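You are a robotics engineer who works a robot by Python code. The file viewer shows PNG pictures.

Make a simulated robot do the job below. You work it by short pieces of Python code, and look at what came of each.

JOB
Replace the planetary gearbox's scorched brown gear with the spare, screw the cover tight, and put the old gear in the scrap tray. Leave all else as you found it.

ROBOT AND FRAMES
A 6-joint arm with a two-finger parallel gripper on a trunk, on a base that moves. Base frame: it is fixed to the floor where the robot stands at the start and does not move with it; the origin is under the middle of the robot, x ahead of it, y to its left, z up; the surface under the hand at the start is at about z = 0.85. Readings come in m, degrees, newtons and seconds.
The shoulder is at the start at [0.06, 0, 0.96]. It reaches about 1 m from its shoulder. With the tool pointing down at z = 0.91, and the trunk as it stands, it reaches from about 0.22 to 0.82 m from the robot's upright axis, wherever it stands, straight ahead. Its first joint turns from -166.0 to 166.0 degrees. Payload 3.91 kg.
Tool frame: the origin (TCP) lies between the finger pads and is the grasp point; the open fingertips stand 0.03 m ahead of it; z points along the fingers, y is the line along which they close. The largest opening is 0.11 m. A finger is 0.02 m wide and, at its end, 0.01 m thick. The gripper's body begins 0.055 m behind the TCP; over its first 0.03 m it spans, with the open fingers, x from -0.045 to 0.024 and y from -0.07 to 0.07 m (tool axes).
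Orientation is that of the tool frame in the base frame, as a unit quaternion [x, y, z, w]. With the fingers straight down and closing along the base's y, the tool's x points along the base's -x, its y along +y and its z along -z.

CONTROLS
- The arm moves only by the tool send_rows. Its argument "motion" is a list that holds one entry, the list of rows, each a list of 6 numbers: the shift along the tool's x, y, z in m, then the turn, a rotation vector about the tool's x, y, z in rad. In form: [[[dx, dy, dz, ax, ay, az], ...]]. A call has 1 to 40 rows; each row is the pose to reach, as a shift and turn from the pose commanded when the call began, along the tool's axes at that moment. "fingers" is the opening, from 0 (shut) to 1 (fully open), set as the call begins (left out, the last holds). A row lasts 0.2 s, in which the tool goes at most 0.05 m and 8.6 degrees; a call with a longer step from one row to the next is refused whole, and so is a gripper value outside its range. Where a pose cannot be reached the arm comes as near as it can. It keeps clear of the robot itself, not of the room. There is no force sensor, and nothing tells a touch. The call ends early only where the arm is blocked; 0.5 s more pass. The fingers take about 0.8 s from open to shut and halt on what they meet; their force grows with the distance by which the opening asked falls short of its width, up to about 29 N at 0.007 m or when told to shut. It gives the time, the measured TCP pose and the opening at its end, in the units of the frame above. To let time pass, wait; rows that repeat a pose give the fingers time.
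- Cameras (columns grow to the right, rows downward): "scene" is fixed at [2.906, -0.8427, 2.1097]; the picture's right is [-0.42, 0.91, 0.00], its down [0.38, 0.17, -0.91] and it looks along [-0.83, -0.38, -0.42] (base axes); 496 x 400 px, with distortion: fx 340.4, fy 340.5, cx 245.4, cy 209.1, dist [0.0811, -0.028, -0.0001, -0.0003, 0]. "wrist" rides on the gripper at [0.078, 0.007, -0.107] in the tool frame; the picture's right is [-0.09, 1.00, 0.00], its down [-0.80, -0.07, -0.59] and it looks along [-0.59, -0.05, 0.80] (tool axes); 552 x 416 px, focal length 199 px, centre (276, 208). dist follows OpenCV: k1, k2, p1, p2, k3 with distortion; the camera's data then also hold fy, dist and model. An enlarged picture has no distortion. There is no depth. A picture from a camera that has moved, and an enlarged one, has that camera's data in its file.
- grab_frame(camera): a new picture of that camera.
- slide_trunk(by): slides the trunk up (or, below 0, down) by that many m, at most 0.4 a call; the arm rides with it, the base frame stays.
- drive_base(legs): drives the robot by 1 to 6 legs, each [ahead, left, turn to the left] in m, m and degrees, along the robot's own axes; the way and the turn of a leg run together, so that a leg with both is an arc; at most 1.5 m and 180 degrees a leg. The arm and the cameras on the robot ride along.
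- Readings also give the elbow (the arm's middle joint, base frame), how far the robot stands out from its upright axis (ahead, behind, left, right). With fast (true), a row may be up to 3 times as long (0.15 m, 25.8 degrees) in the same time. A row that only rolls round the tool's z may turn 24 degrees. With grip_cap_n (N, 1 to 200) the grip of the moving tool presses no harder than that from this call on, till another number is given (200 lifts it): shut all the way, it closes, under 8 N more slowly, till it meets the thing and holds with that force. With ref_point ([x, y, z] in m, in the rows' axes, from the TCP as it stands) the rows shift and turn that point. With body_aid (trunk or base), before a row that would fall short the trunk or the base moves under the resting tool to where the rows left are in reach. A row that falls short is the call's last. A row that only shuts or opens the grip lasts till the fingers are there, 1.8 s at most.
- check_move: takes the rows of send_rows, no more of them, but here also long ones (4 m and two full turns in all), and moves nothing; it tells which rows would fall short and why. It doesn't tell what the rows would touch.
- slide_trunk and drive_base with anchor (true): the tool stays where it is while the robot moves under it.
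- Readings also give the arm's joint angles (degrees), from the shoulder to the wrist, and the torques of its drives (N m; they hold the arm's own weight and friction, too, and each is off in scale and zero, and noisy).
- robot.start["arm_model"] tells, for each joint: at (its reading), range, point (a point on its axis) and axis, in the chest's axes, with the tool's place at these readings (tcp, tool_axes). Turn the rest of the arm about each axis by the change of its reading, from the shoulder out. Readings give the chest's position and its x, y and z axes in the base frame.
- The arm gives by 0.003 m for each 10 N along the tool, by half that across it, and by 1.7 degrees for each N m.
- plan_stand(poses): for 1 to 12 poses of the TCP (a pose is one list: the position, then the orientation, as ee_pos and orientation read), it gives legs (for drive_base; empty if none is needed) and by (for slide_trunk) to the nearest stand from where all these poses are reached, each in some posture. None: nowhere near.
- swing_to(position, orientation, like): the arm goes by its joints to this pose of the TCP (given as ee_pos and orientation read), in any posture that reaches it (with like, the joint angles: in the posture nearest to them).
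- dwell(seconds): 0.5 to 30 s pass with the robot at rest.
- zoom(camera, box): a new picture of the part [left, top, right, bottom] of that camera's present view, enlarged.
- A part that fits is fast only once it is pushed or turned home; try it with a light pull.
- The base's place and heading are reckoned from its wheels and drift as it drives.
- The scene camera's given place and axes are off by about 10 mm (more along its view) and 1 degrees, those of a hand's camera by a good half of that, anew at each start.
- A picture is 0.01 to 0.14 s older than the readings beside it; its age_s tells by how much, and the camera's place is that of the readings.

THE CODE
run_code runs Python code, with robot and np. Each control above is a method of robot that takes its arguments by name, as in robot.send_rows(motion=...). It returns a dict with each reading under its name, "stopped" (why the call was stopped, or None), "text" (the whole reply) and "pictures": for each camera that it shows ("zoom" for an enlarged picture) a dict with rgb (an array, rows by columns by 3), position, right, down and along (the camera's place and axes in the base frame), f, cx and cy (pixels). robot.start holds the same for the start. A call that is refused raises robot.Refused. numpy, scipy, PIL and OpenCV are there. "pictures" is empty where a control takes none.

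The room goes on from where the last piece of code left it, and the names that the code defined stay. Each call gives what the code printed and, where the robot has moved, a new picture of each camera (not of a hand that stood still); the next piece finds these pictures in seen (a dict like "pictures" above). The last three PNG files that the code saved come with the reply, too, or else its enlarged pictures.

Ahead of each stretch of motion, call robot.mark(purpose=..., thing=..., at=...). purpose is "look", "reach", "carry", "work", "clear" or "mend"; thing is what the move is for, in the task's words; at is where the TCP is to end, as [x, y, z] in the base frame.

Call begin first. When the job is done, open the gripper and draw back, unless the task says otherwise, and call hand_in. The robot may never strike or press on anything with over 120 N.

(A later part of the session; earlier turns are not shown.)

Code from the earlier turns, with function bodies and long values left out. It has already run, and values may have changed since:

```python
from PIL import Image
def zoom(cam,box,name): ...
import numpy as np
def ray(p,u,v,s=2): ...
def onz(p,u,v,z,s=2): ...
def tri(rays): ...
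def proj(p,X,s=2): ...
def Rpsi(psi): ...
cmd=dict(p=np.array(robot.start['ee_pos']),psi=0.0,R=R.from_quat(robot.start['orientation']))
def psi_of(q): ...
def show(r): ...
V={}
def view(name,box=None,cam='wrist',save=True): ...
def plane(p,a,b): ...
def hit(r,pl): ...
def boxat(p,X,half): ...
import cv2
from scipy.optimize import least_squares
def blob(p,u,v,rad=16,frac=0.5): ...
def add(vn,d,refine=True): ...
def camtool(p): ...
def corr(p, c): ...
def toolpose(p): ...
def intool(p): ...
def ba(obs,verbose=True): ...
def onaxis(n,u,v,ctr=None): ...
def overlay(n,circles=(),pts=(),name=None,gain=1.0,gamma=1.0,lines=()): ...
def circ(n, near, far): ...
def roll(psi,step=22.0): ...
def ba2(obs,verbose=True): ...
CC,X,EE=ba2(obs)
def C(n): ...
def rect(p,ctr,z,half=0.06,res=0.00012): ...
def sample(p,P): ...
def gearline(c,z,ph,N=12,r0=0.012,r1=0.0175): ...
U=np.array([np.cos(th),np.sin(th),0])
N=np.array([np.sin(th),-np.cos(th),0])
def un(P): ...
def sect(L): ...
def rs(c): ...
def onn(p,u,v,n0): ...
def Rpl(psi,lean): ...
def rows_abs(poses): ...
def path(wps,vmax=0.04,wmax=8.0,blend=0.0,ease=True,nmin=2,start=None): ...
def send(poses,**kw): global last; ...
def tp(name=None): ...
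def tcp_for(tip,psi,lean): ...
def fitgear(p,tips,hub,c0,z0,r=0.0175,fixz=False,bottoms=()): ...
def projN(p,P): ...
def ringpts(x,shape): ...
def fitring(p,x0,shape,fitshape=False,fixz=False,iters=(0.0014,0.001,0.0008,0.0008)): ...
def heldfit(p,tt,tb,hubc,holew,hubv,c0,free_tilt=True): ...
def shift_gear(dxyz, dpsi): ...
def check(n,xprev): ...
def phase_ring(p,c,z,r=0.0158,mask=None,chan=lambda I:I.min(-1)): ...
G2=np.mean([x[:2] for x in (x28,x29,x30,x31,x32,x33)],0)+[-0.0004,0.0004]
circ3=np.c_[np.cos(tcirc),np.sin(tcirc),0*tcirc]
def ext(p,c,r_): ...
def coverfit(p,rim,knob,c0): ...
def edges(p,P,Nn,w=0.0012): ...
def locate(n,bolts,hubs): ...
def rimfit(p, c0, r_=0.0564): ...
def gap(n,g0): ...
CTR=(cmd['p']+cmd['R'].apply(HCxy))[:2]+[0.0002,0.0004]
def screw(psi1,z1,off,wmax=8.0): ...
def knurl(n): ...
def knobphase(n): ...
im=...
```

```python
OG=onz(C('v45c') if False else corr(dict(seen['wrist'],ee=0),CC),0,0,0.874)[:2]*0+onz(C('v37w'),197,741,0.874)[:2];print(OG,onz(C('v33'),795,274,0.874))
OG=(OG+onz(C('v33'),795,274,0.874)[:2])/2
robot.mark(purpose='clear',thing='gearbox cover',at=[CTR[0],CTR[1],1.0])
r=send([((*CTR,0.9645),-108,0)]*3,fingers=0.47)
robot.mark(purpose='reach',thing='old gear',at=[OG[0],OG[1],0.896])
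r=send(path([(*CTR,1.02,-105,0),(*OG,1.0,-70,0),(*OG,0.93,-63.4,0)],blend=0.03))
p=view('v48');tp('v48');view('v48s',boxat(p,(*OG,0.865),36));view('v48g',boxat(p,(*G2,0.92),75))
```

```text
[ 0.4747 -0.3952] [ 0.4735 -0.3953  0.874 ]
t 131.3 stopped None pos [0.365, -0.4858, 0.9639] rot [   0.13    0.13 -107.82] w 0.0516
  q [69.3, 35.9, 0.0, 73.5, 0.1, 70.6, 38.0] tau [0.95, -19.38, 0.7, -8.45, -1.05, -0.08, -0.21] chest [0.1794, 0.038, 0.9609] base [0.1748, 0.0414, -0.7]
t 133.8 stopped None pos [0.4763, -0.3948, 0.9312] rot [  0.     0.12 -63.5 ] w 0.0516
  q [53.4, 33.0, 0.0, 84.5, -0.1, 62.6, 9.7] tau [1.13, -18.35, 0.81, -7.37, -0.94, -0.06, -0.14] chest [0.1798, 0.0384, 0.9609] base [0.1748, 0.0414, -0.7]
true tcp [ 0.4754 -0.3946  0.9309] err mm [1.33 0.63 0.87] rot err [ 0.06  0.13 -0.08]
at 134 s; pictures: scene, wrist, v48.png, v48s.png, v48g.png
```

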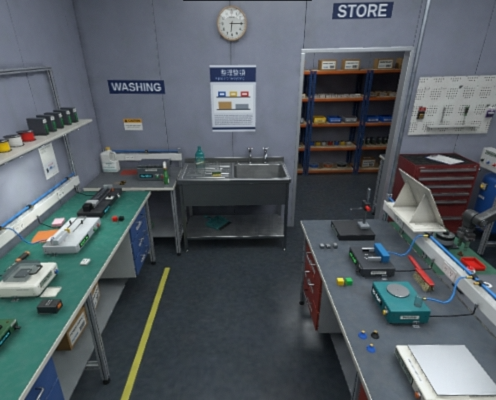

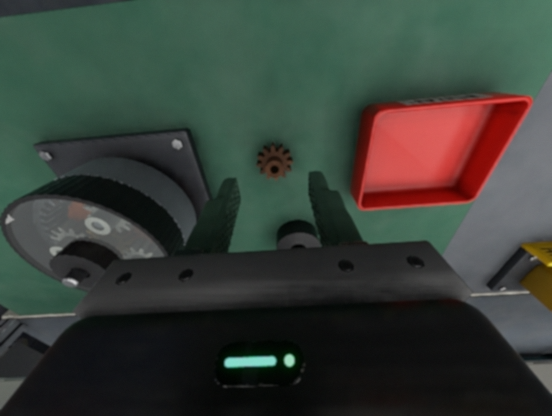

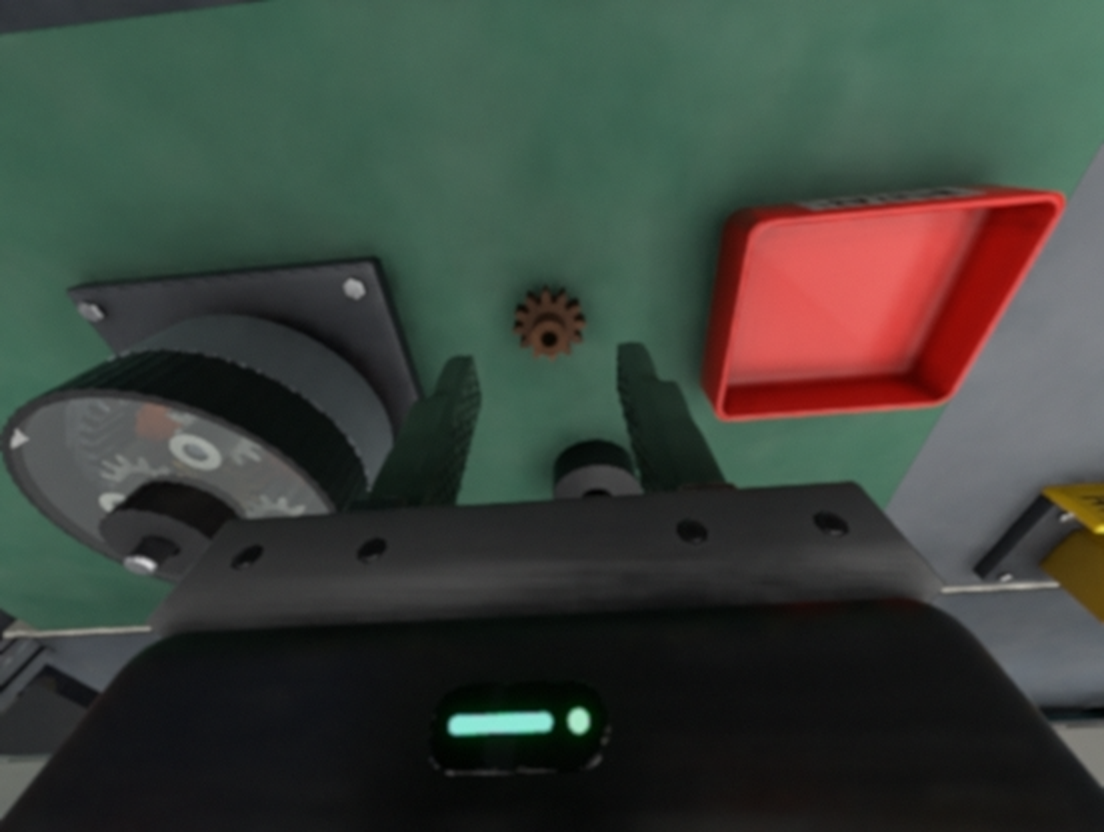

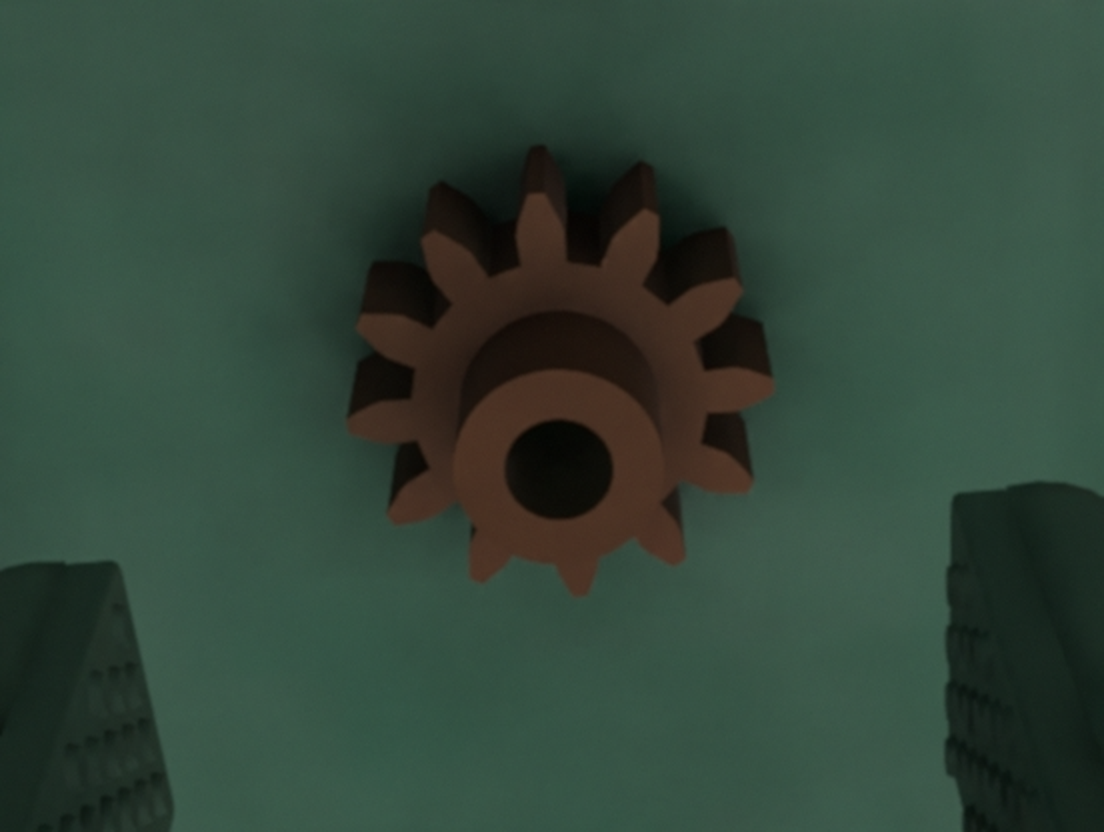

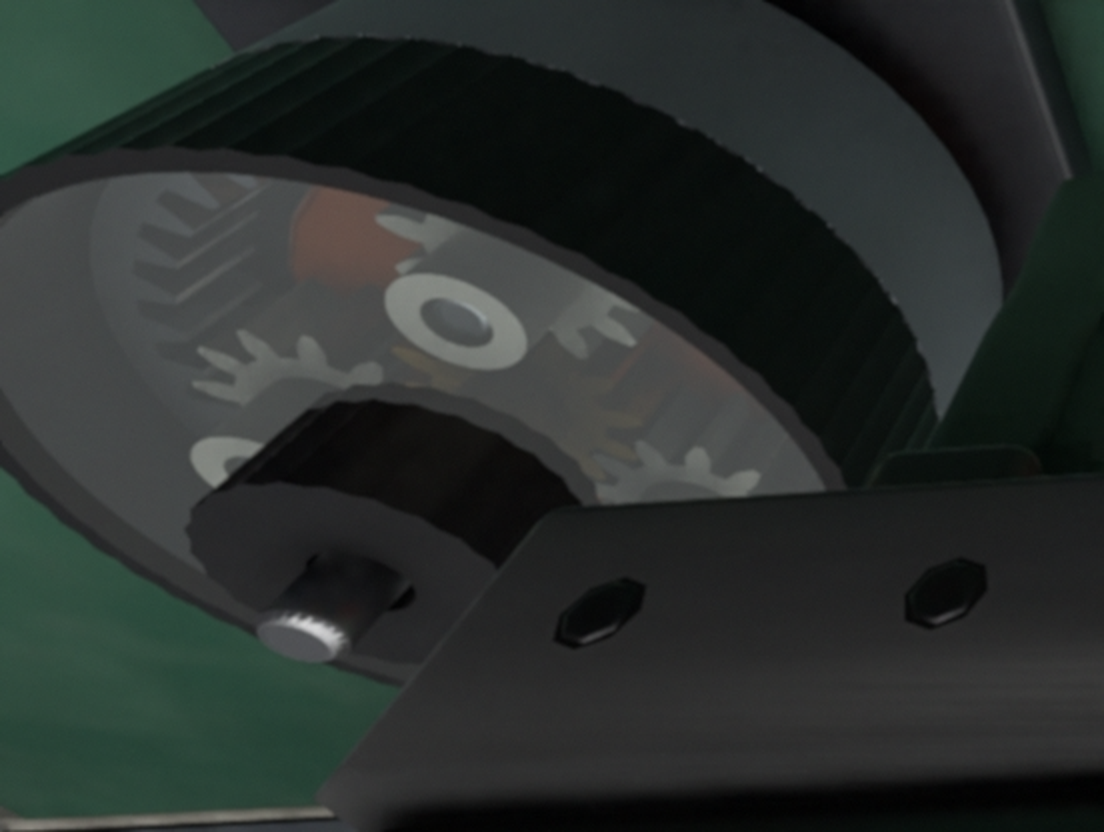

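```python
tips=[(536,194),(651,212),(739,286),(773,384),(750,487),(680,563),(580,596),(477,581),(392,519),(348,422),(360,321),(427,235)]
c,ph=fitgear(C('v48s'),tips,(559,469),OG,0.862)
a,b=toolpose(V['v48s'])
TR=np.mean([onz(C('v48'),*uv,0.881) for uv in [(752,222),(1064,195),(948,404),(718,418)]],0);print('tray',TR)
gp=cmd['p']+(c+[0,0,0.0355]-a)
r=send(path([(*gp,-63.4,0)],vmax=0.014),fingers=0.3)
r=send([(cmd['p'],cmd['psi'])],fingers=0.0)
if 0.012<r['gripper_width']<0.017:
    robot.mark(purpose='carry',thing='old gear, into the scrap tray',at=[TR[0],TR[1],gp[2]+0.003])
    r=send(path([(*gp[:2],0.965,-63.4,0),(*TR[:2],0.965,-63.4,0),(*TR[:2],gp[2]+0.016,-63.4,0)],blend=0.025,vmax=0.03)+[((*TR[:2],gp[2]+dz),-63.4,0) for dz in (0.009,0.005,0.003,0.002)])
p=view('v49');tp('v49');view('v49s',[200,110,350,230]);print(gp)
```

```text
ctr [ 0.4765 -0.3958  0.8554] phase 27.24 rms px 0.95 hub res [-0.  -0.5]
tray [ 0.5895 -0.3378  0.881 ]
t 135.1 stopped None pos [0.4748, -0.3946, 0.8902] rot [  0.12   0.24 -63.5 ] w 0.0325
  q [53.6, 36.4, 0.0, 86.8, 0.0, 56.9, 9.5] tau [1.64, -18.4, 0.83, -6.68, -0.92, -0.2, -0.26] chest [0.1799, 0.0383, 0.9609] base [0.1748, 0.0414, -0.7]
t 136.1 stopped None pos [0.4744, -0.3945, 0.8899] rot [  0.     0.12 -63.5 ] w 0.0
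  q [53.6, 36.4, 0.0, 86.9, -0.1, 56.6, 9.6] tau [1.18, -18.49, 0.78, -6.87, -0.97, -0.13, -0.19] chest [0.1799, 0.0383, 0.9609] base [0.1748, 0.0414, -0.7]
true tcp [ 0.4746 -0.395   0.8895] err mm [-0.58  1.4  -0.52] rot err [-0.1   0.02 -0.16]
[ 0.4752 -0.3964  0.89  ]
at 136 s; pictures: scene, wrist, v49.png, v49s.png
```

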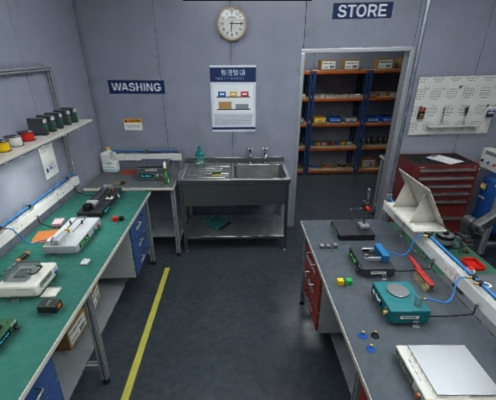

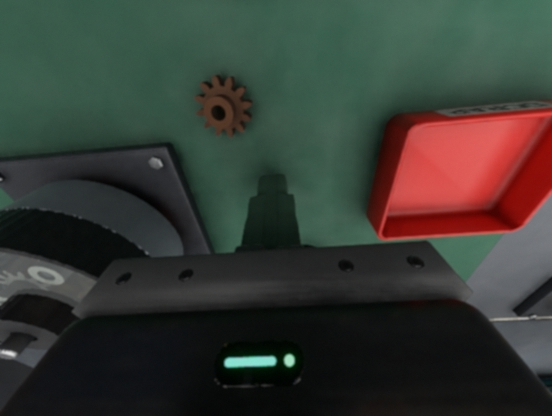

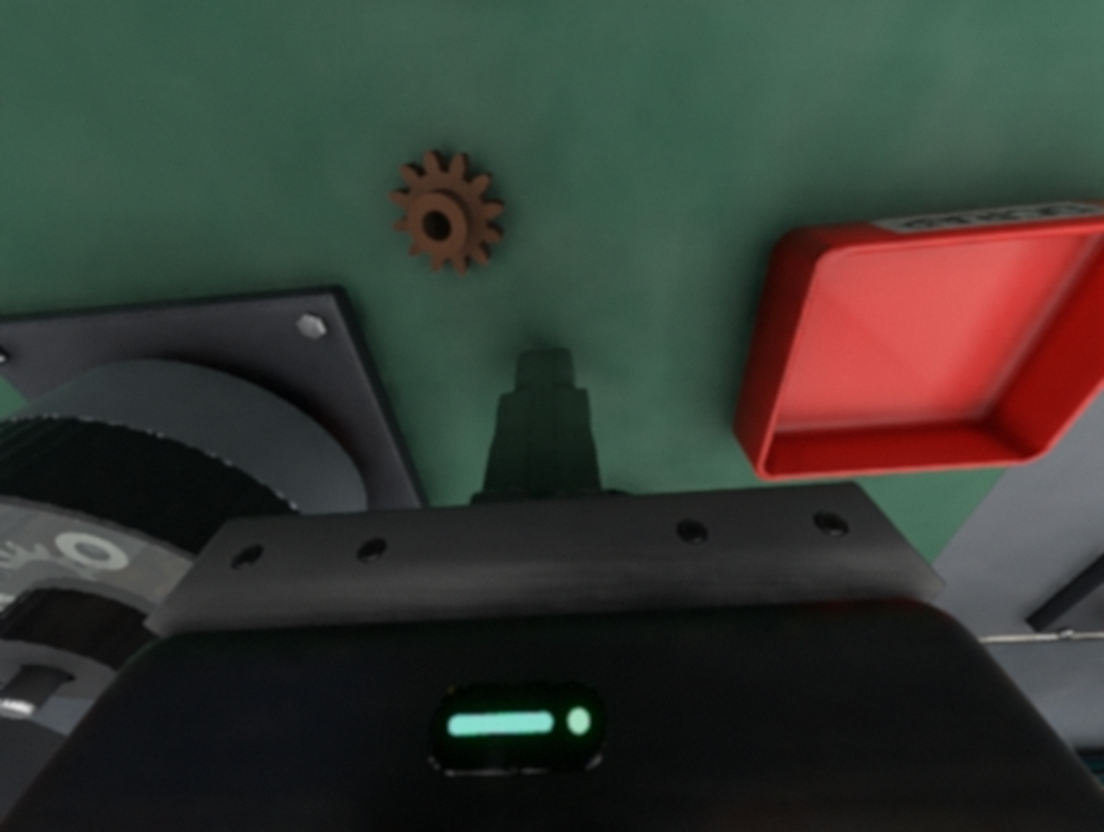

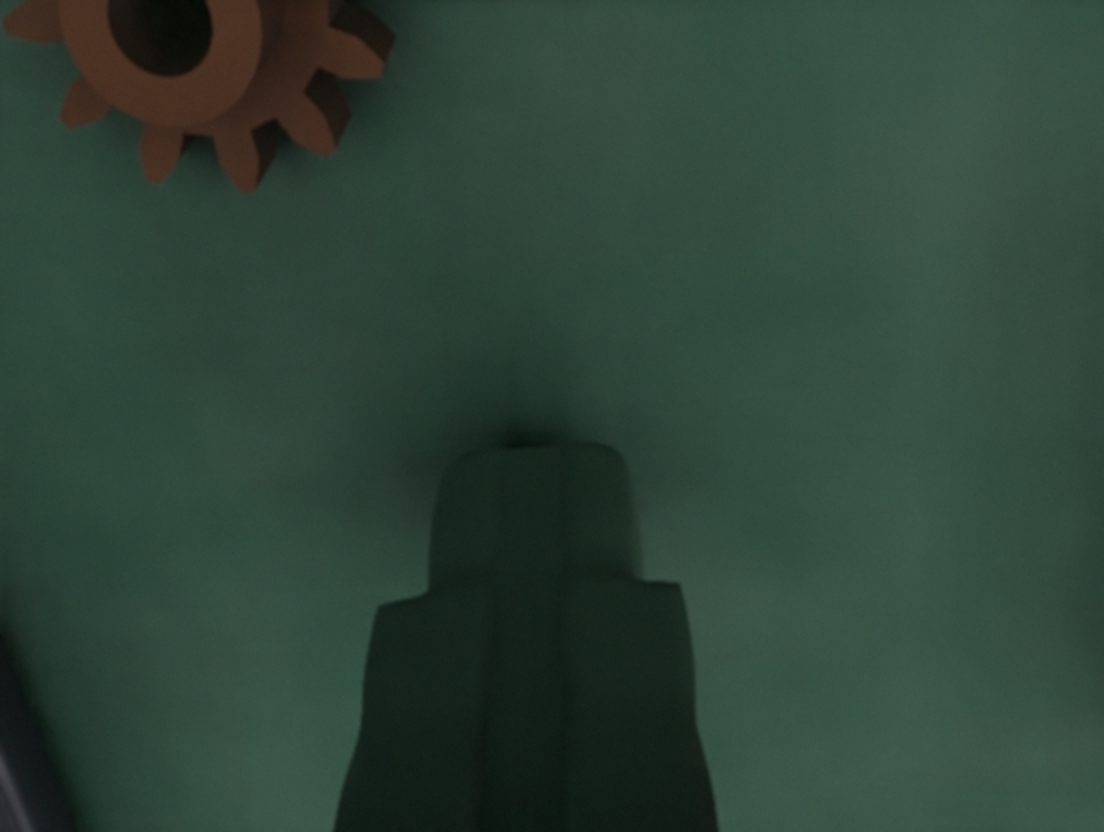

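```python
view('v49g',[185,65,262,145])
OG2=onz(C('v49'),436,225,0.8735);print(OG2,un(OG2),'moved',np.linalg.norm(OG2[:2]-c[:2]))
print('B2',onz(C('v49'),312,326,0.8637),onz(C('v48'),354,288,0.8637),X['B2'])
print('stand',onz(C('v48'),596,493,0.8715),'tray corner',onz(C('v48'),718,418,0.881),onz(C('v49'),760,476,0.881))
print('gear before, on z .8735',onz(C('v48s'),559,469,0.8735))
```

```text
[ 0.4273 -0.3556  0.8735] [0.2229 0.5093 0.8735] moved 0.06354305436714994
B2 [ 0.3931 -0.4045  0.8637] [ 0.3917 -0.4058  0.8637] [ 0.3917 -0.406   0.8637]
stand [ 0.5359 -0.4736  0.8715] tray corner [ 0.5625 -0.398   0.881 ] [ 0.5622 -0.3956  0.881 ]
gear before, on z .8735 [ 0.4756 -0.3932  0.8735]
at 136 s; pictures: v49g.png
```

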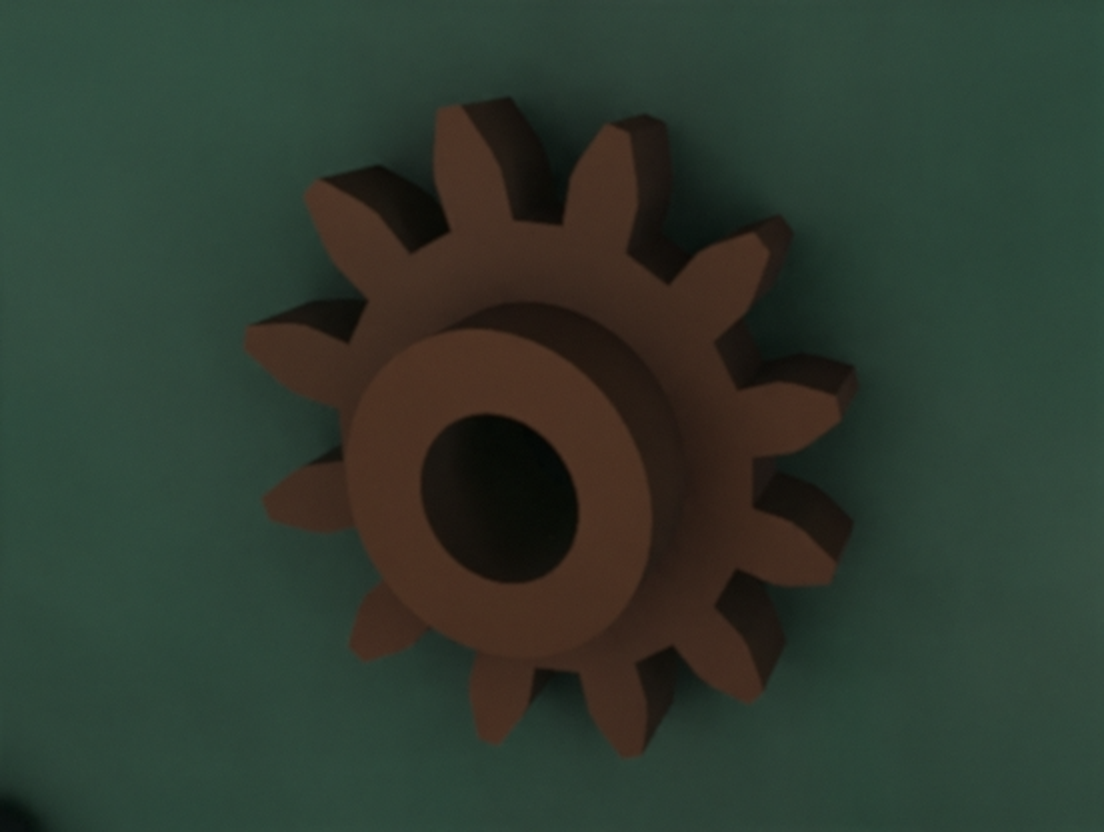

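```python
OG2=onz(C('v49g'),499,498,0.8735)[:2];print(OG2)
robot.mark(purpose='mend',thing='old gear, which slid out of the first grip',at=[OG2[0],OG2[1],0.8975])
cmd['p']=cmd['p']+np.array([-0.0003,0.0007,0])
r=send(path([(*cmd['p'][:2],0.935,-63.4,0),(*OG2,0.935,-63.4,0),(*OG2,0.8975,-63.4,0)],blend=0.015,vmax=0.02),fingers=0.42)
p=view('v50',save=False);tp('v50');view('v50s',[225,140,325,220])
Image.fromarray(V['v21g']['rgb']).save('ref.png')
```

```text
[ 0.4277 -0.3557]
t 138.2 stopped None pos [0.4301, -0.3576, 0.898] rot [  0.     0.12 -63.5 ] w 0.0464
  q [55.4, 30.1, 0.0, 96.1, 0.0, 53.8, 7.8] tau [0.81, -16.46, 0.85, -6.29, -0.94, -0.15, -0.18] chest [0.1798, 0.0383, 0.9609] base [0.1749, 0.0414, -0.7]
true tcp [ 0.4292 -0.3561  0.8967] err mm [ 1.54 -0.36 -0.77] rot err [ 0.25  0.11 -0.13]
at 138 s; pictures: scene, wrist, v50s.png, ref.png
```

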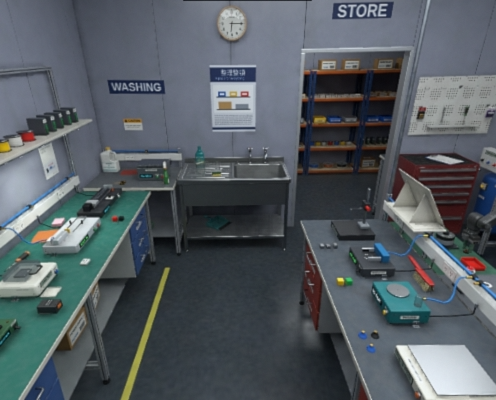

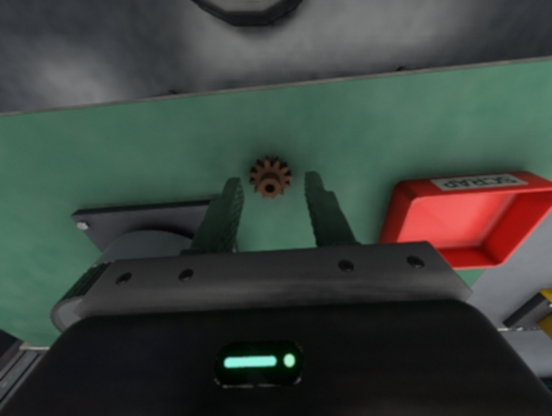

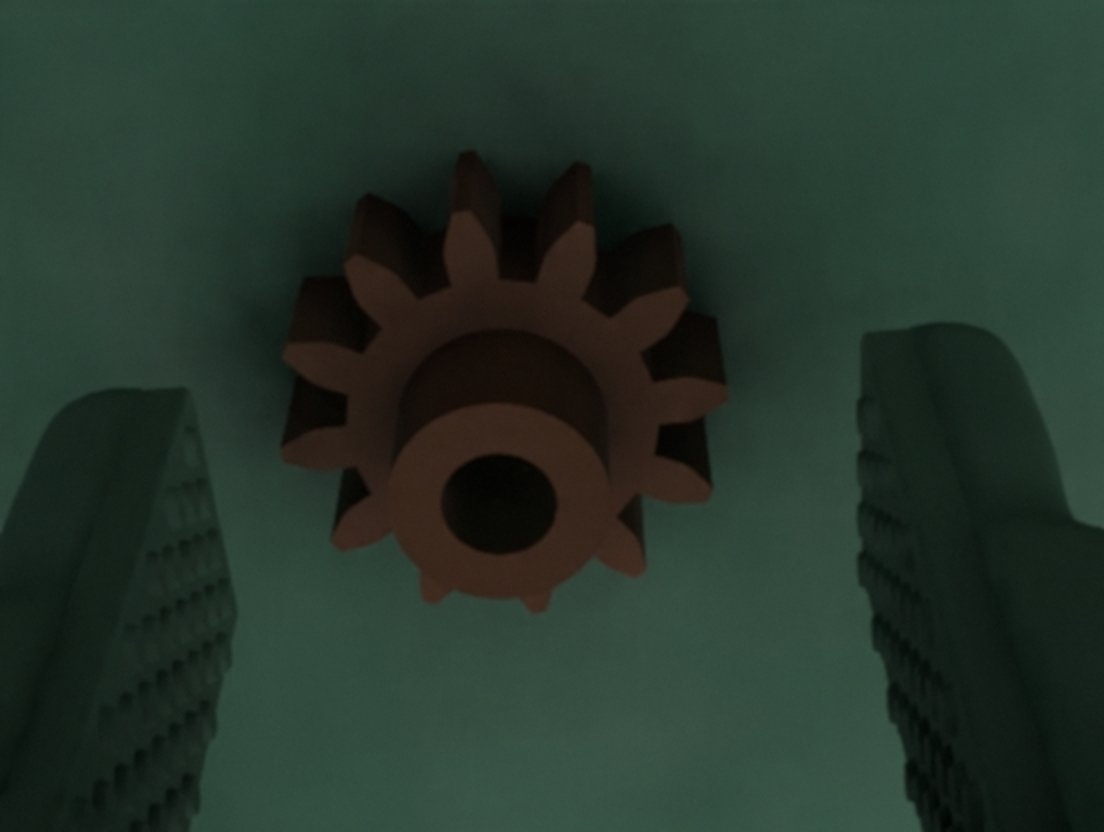

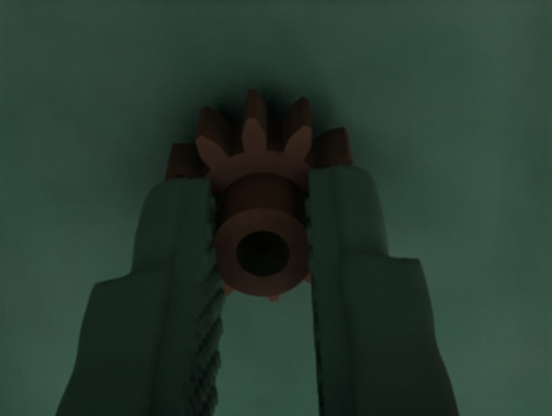

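```python
def hubtool(n,uv,ev):
    q=corr(intool(V[n]),CC)
    def res(x):
        H=(projN(q,x+circ3*0.0078)+.5)*2-.5;return np.r_[proj(q,x)[0]-uv[0],H[:,1].min()-ev[0],H[:,1].max()-ev[1]]
    return least_squares(res,[0,0,0.022],x_scale=0.001).x
h0=hubtool('v21g',(526,506),(417,593));h1=hubtool('v50s',(499,503),(402,600));print(h0*1000,h1*1000)
for n,uv in (('v21g',(526,506)),('v50s',(499,503))):
    o,d=ray(corr(intool(V[n]),CC),*uv);print(n,(o+d*(0.0225-o[2])/d[2])*1000)
```

```text
[ 2.2611  0.0096 18.743 ] [ 3.5721 -2.2296 21.6215]
v21g [ 0.159  -0.2158 22.5   ]
v50s [ 3.1572 -2.2909 22.5   ]
at 138 s; pictures: none, as the robot has not moved
```

```python
p1=cmd['p']+cmd['R'].apply([0.002,-0.002,0.0])
r=send([(p1,-63.4,0)]*2)
r=send([(cmd['p'],cmd['psi'])],fingers=0.0)
view('v51s',[225,140,325,220]);tp('v51s')
```

```text
t 139.0 stopped None pos [0.425, -0.3545, 0.8982] rot [  0.     0.12 -63.5 ] w 0.0464
  q [55.8, 29.8, 0.0, 96.6, 0.0, 53.6, 7.3] tau [1.13, -15.61, 0.93, -6.3, -0.97, -0.09, -0.24] chest [0.1797, 0.0385, 0.9609] base [0.1748, 0.0414, -0.7]
t 140.0 stopped None pos [0.4254, -0.3541, 0.898] rot [  0.12   0.24 -63.5 ] w 0.0141
  q [55.8, 29.8, 0.0, 96.5, 0.0, 53.8, 7.4] tau [1.58, -15.38, 0.8, -6.48, -0.93, -0.16, -0.21] chest [0.1797, 0.0385, 0.9609] base [0.1748, 0.0414, -0.7]
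true tcp [ 0.4246 -0.3559  0.8972] err mm [-0.36 -1.09 -0.26] rot err [ 0.22  0.16 -0.12]
at 140 s; pictures: scene, wrist, v51s.png
```

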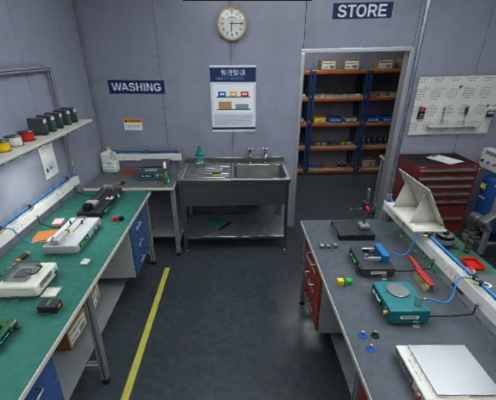

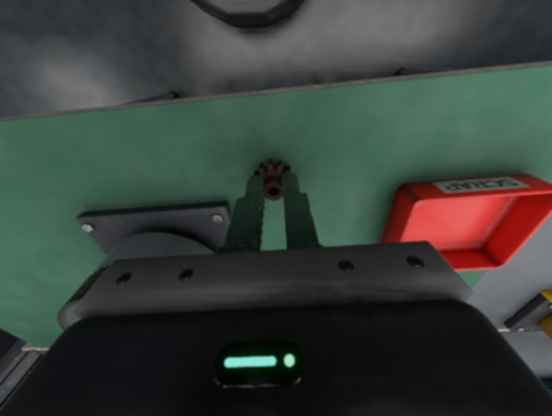

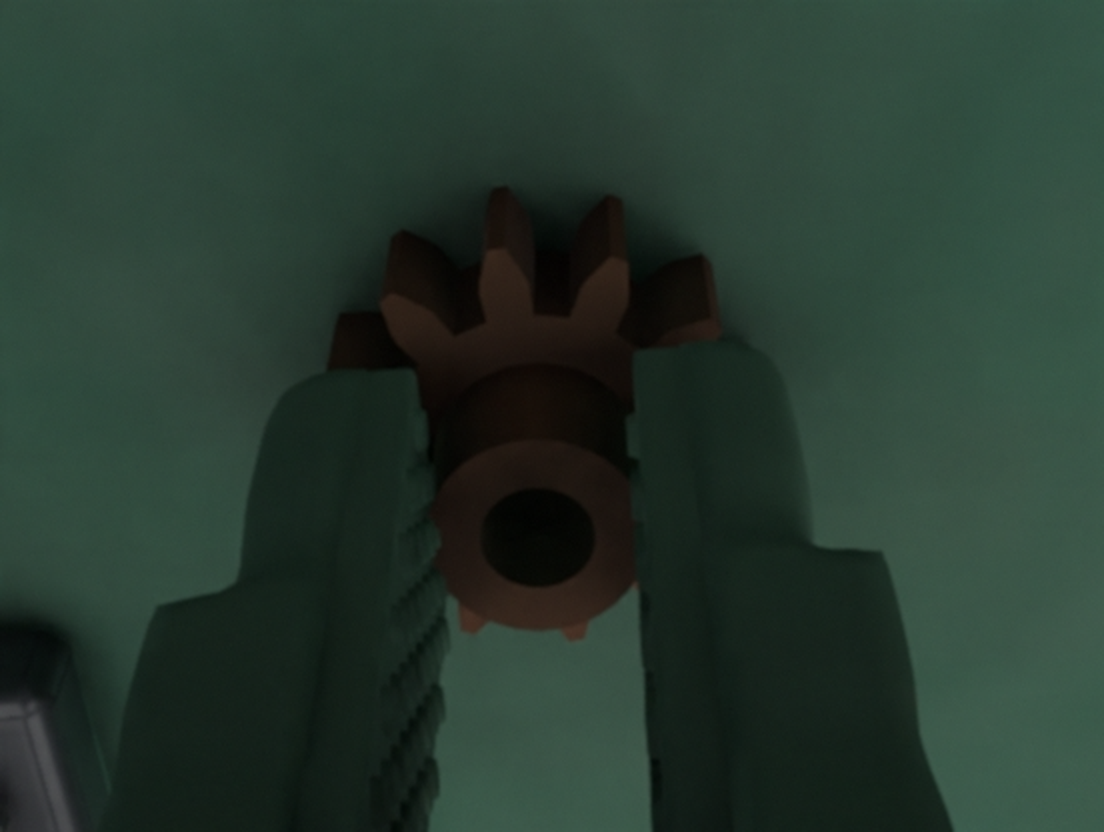

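```python
robot.mark(purpose='carry',thing='old gear, into the scrap tray',at=[TR[0],TR[1],0.9])
r=send(path([(*cmd['p'][:2],0.965,-63.4,0),(*TR[:2],0.965,-63.4,0),(*TR[:2],0.914,-63.4,0)],blend=0.025,vmax=0.03)+[((*TR[:2],z),-63.4,0) for z in (0.907,0.903,0.9005,0.899)])
p=view('v52',save=False);tp('v52');view('v52s',[180,90,370,250])
```

```text
t 143.2 stopped None pos [0.5917, -0.3365, 0.9023] rot [  0.     0.12 -63.5 ] w 0.0141
  q [39.3, 37.6, 0.0, 82.4, 0.1, 60.0, 23.7] tau [2.74, -14.93, 0.7, -4.58, -0.82, -0.1, -0.23] chest [0.1799, 0.0383, 0.9596] base [0.1748, 0.0414, -0.7]
true tcp [ 0.5914 -0.3363  0.9007] err mm [1.99 1.55 1.7 ] rot err [ 0.14  0.05 -0.02]
at 143 s; pictures: scene, wrist, v52s.png
```

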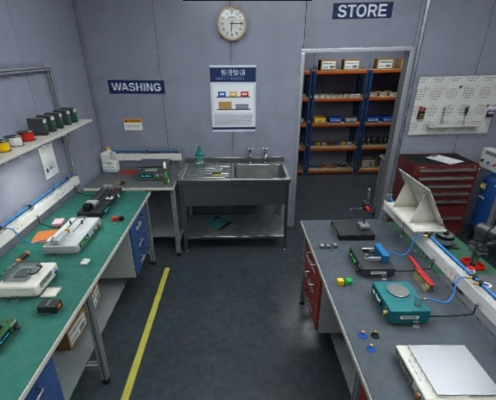

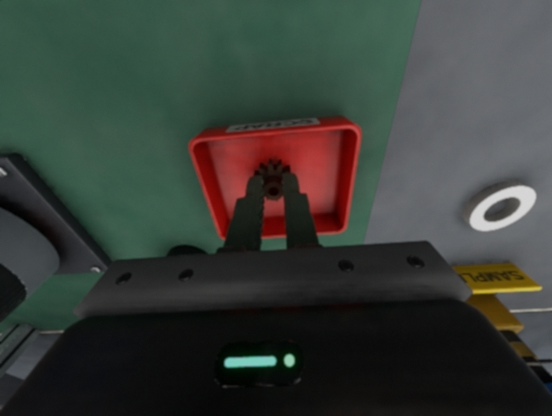

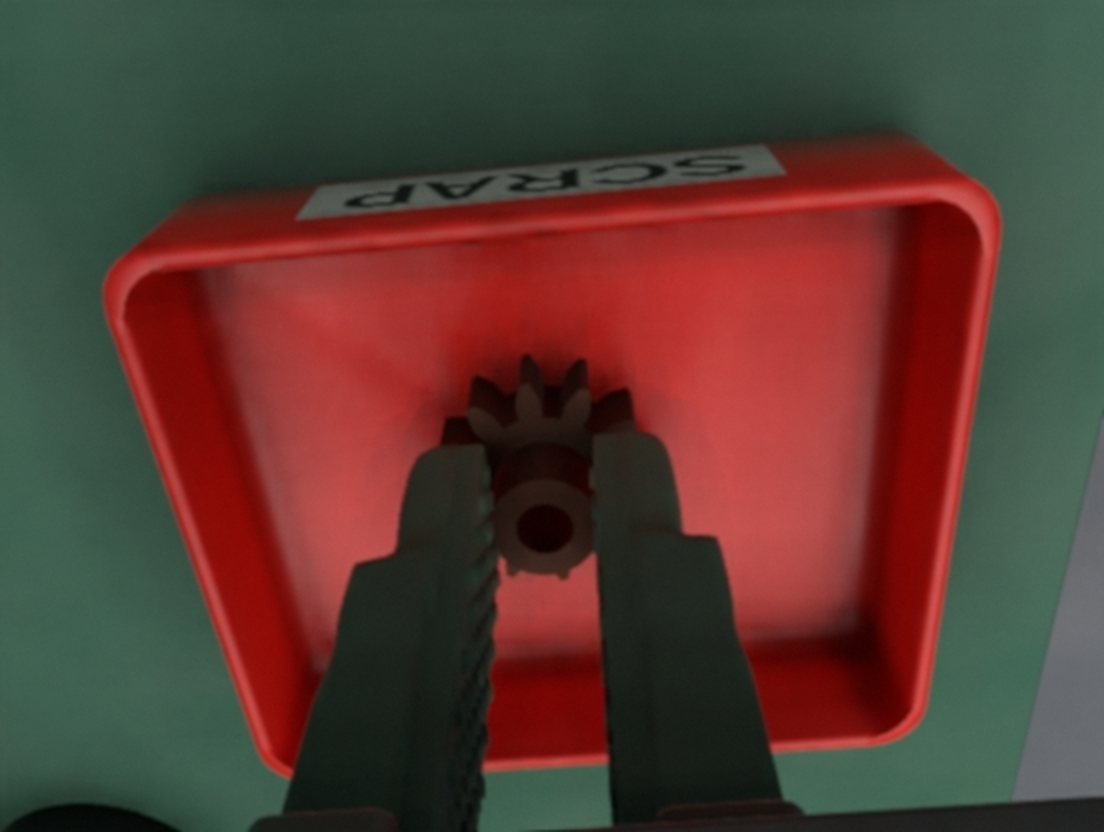

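```python
end=np.r_[(TR-0.03*N-0.05*U)[:2],1.09]
robot.mark(purpose='clear',thing='old gear in the scrap tray',at=[float(x) for x in end])
p0=cmd['p']+[0.0005,0.0005,0.002]
r=send([(p0,-63.4,0)]*3+path([(*p0[:2],0.96,-63.4,0)],vmax=0.025,ease=False,start=[*p0,-63.4,0]),fingers=0.36)
r=send(path([(*end,-63.4,0)]),fingers=1.0)
p=view('v53');view('v53g',boxat(p,(*G2,0.92),58));view('s9',[420,215,496,300],cam='scene')
```

```text
t 144.8 stopped None pos [0.591, -0.3352, 0.9635] rot [  0.12   0.12 -63.5 ] w 0.0399
  q [39.2, 33.0, 0.0, 78.5, 0.1, 68.5, 23.8] tau [1.34, -18.12, 0.84, -8.1, -1.03, -0.14, -0.23] chest [0.1799, 0.0381, 0.9594] base [0.1748, 0.0414, -0.7]
t 146.4 stopped None pos [0.5322, -0.3303, 1.0906] rot [  0.    -0.24 -63.5 ] w 0.1099
  q [43.4, 21.6, 0.0, 73.5, 0.0, 84.7, 19.7] tau [0.46, -14.33, 0.58, -9.1, -1.24, -0.11, -0.2] chest [0.1797, 0.0381, 0.9594] base [0.1748, 0.0414, -0.7]
at 146 s; pictures: scene, wrist, v53.png, v53g.png, s9.png
```

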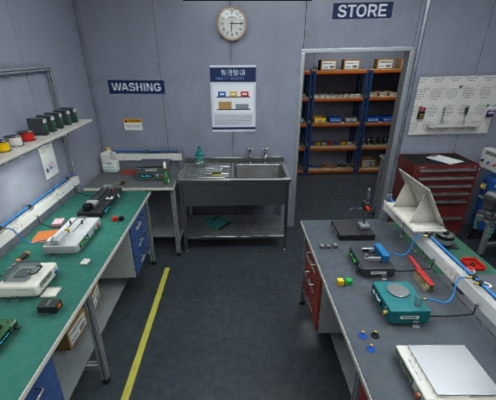

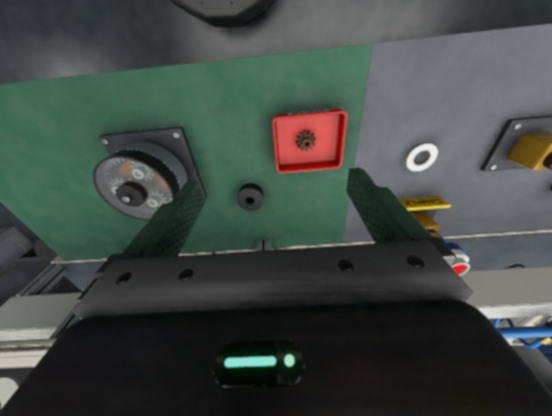

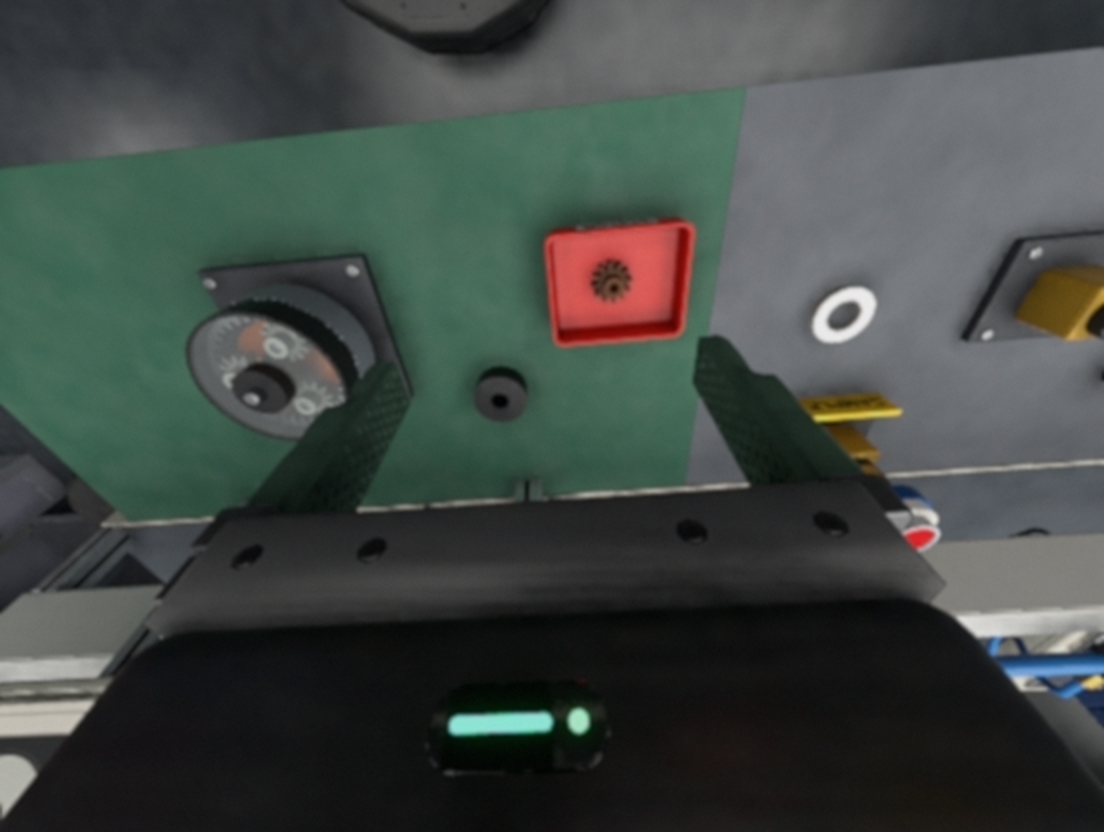

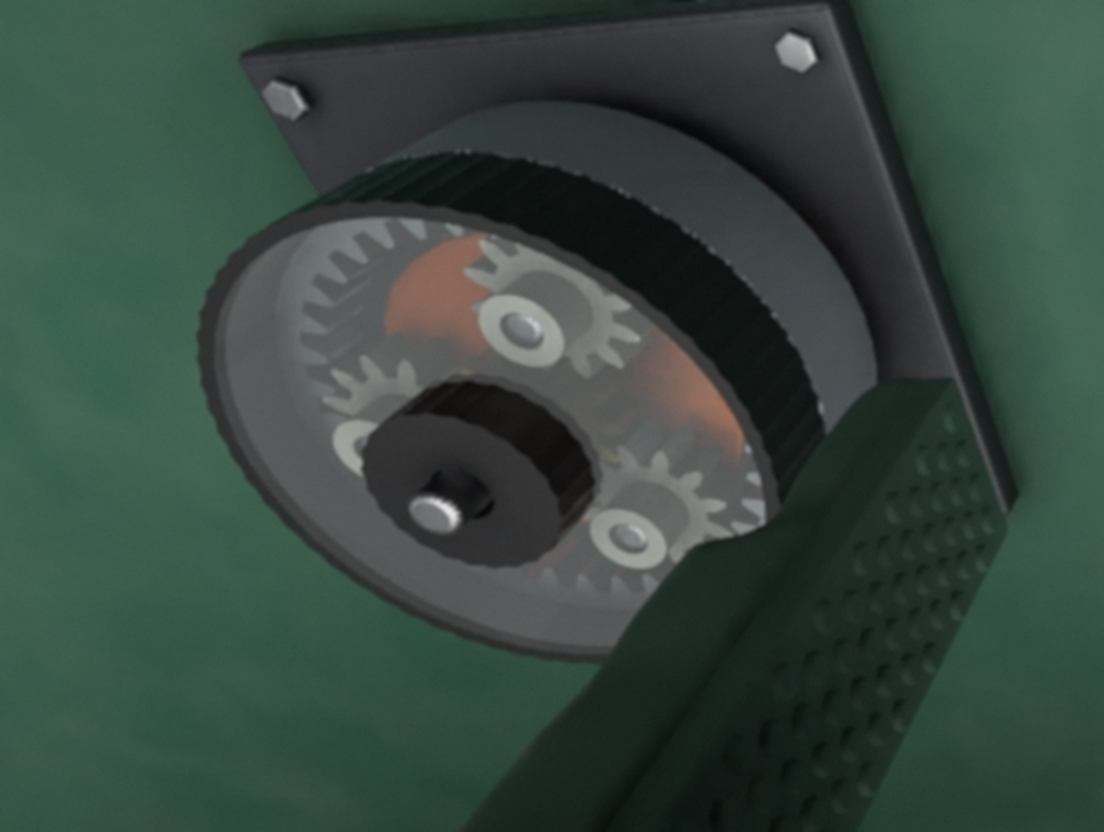

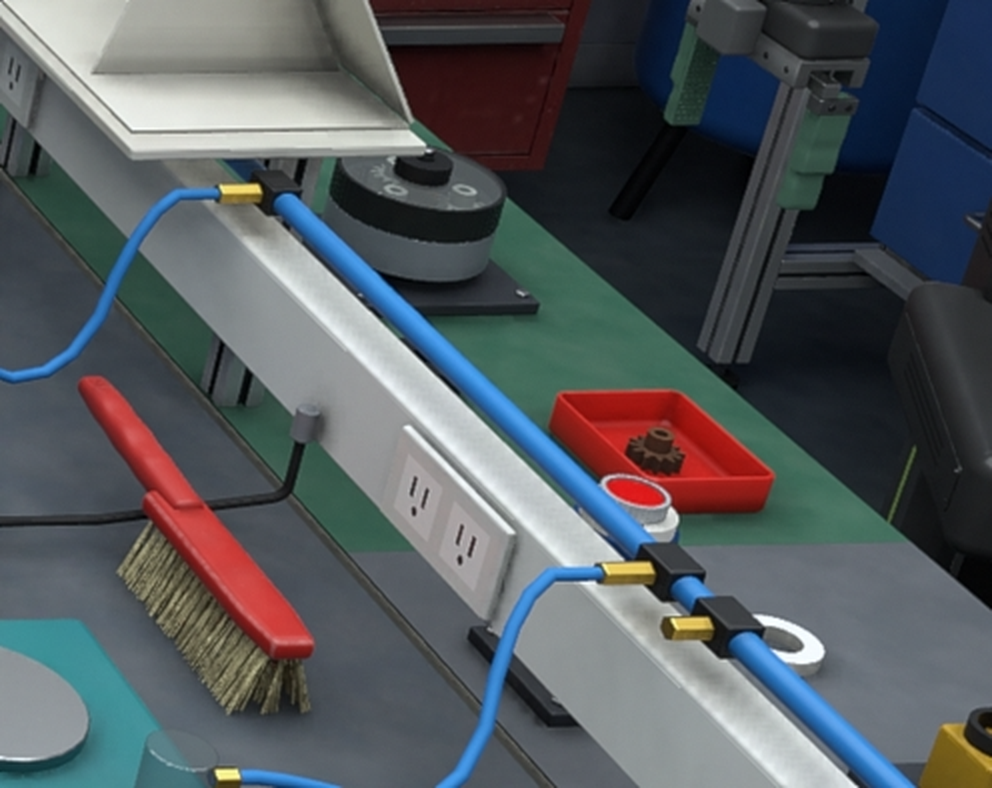

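Request:
hand_in()

```text
Handed in.
```

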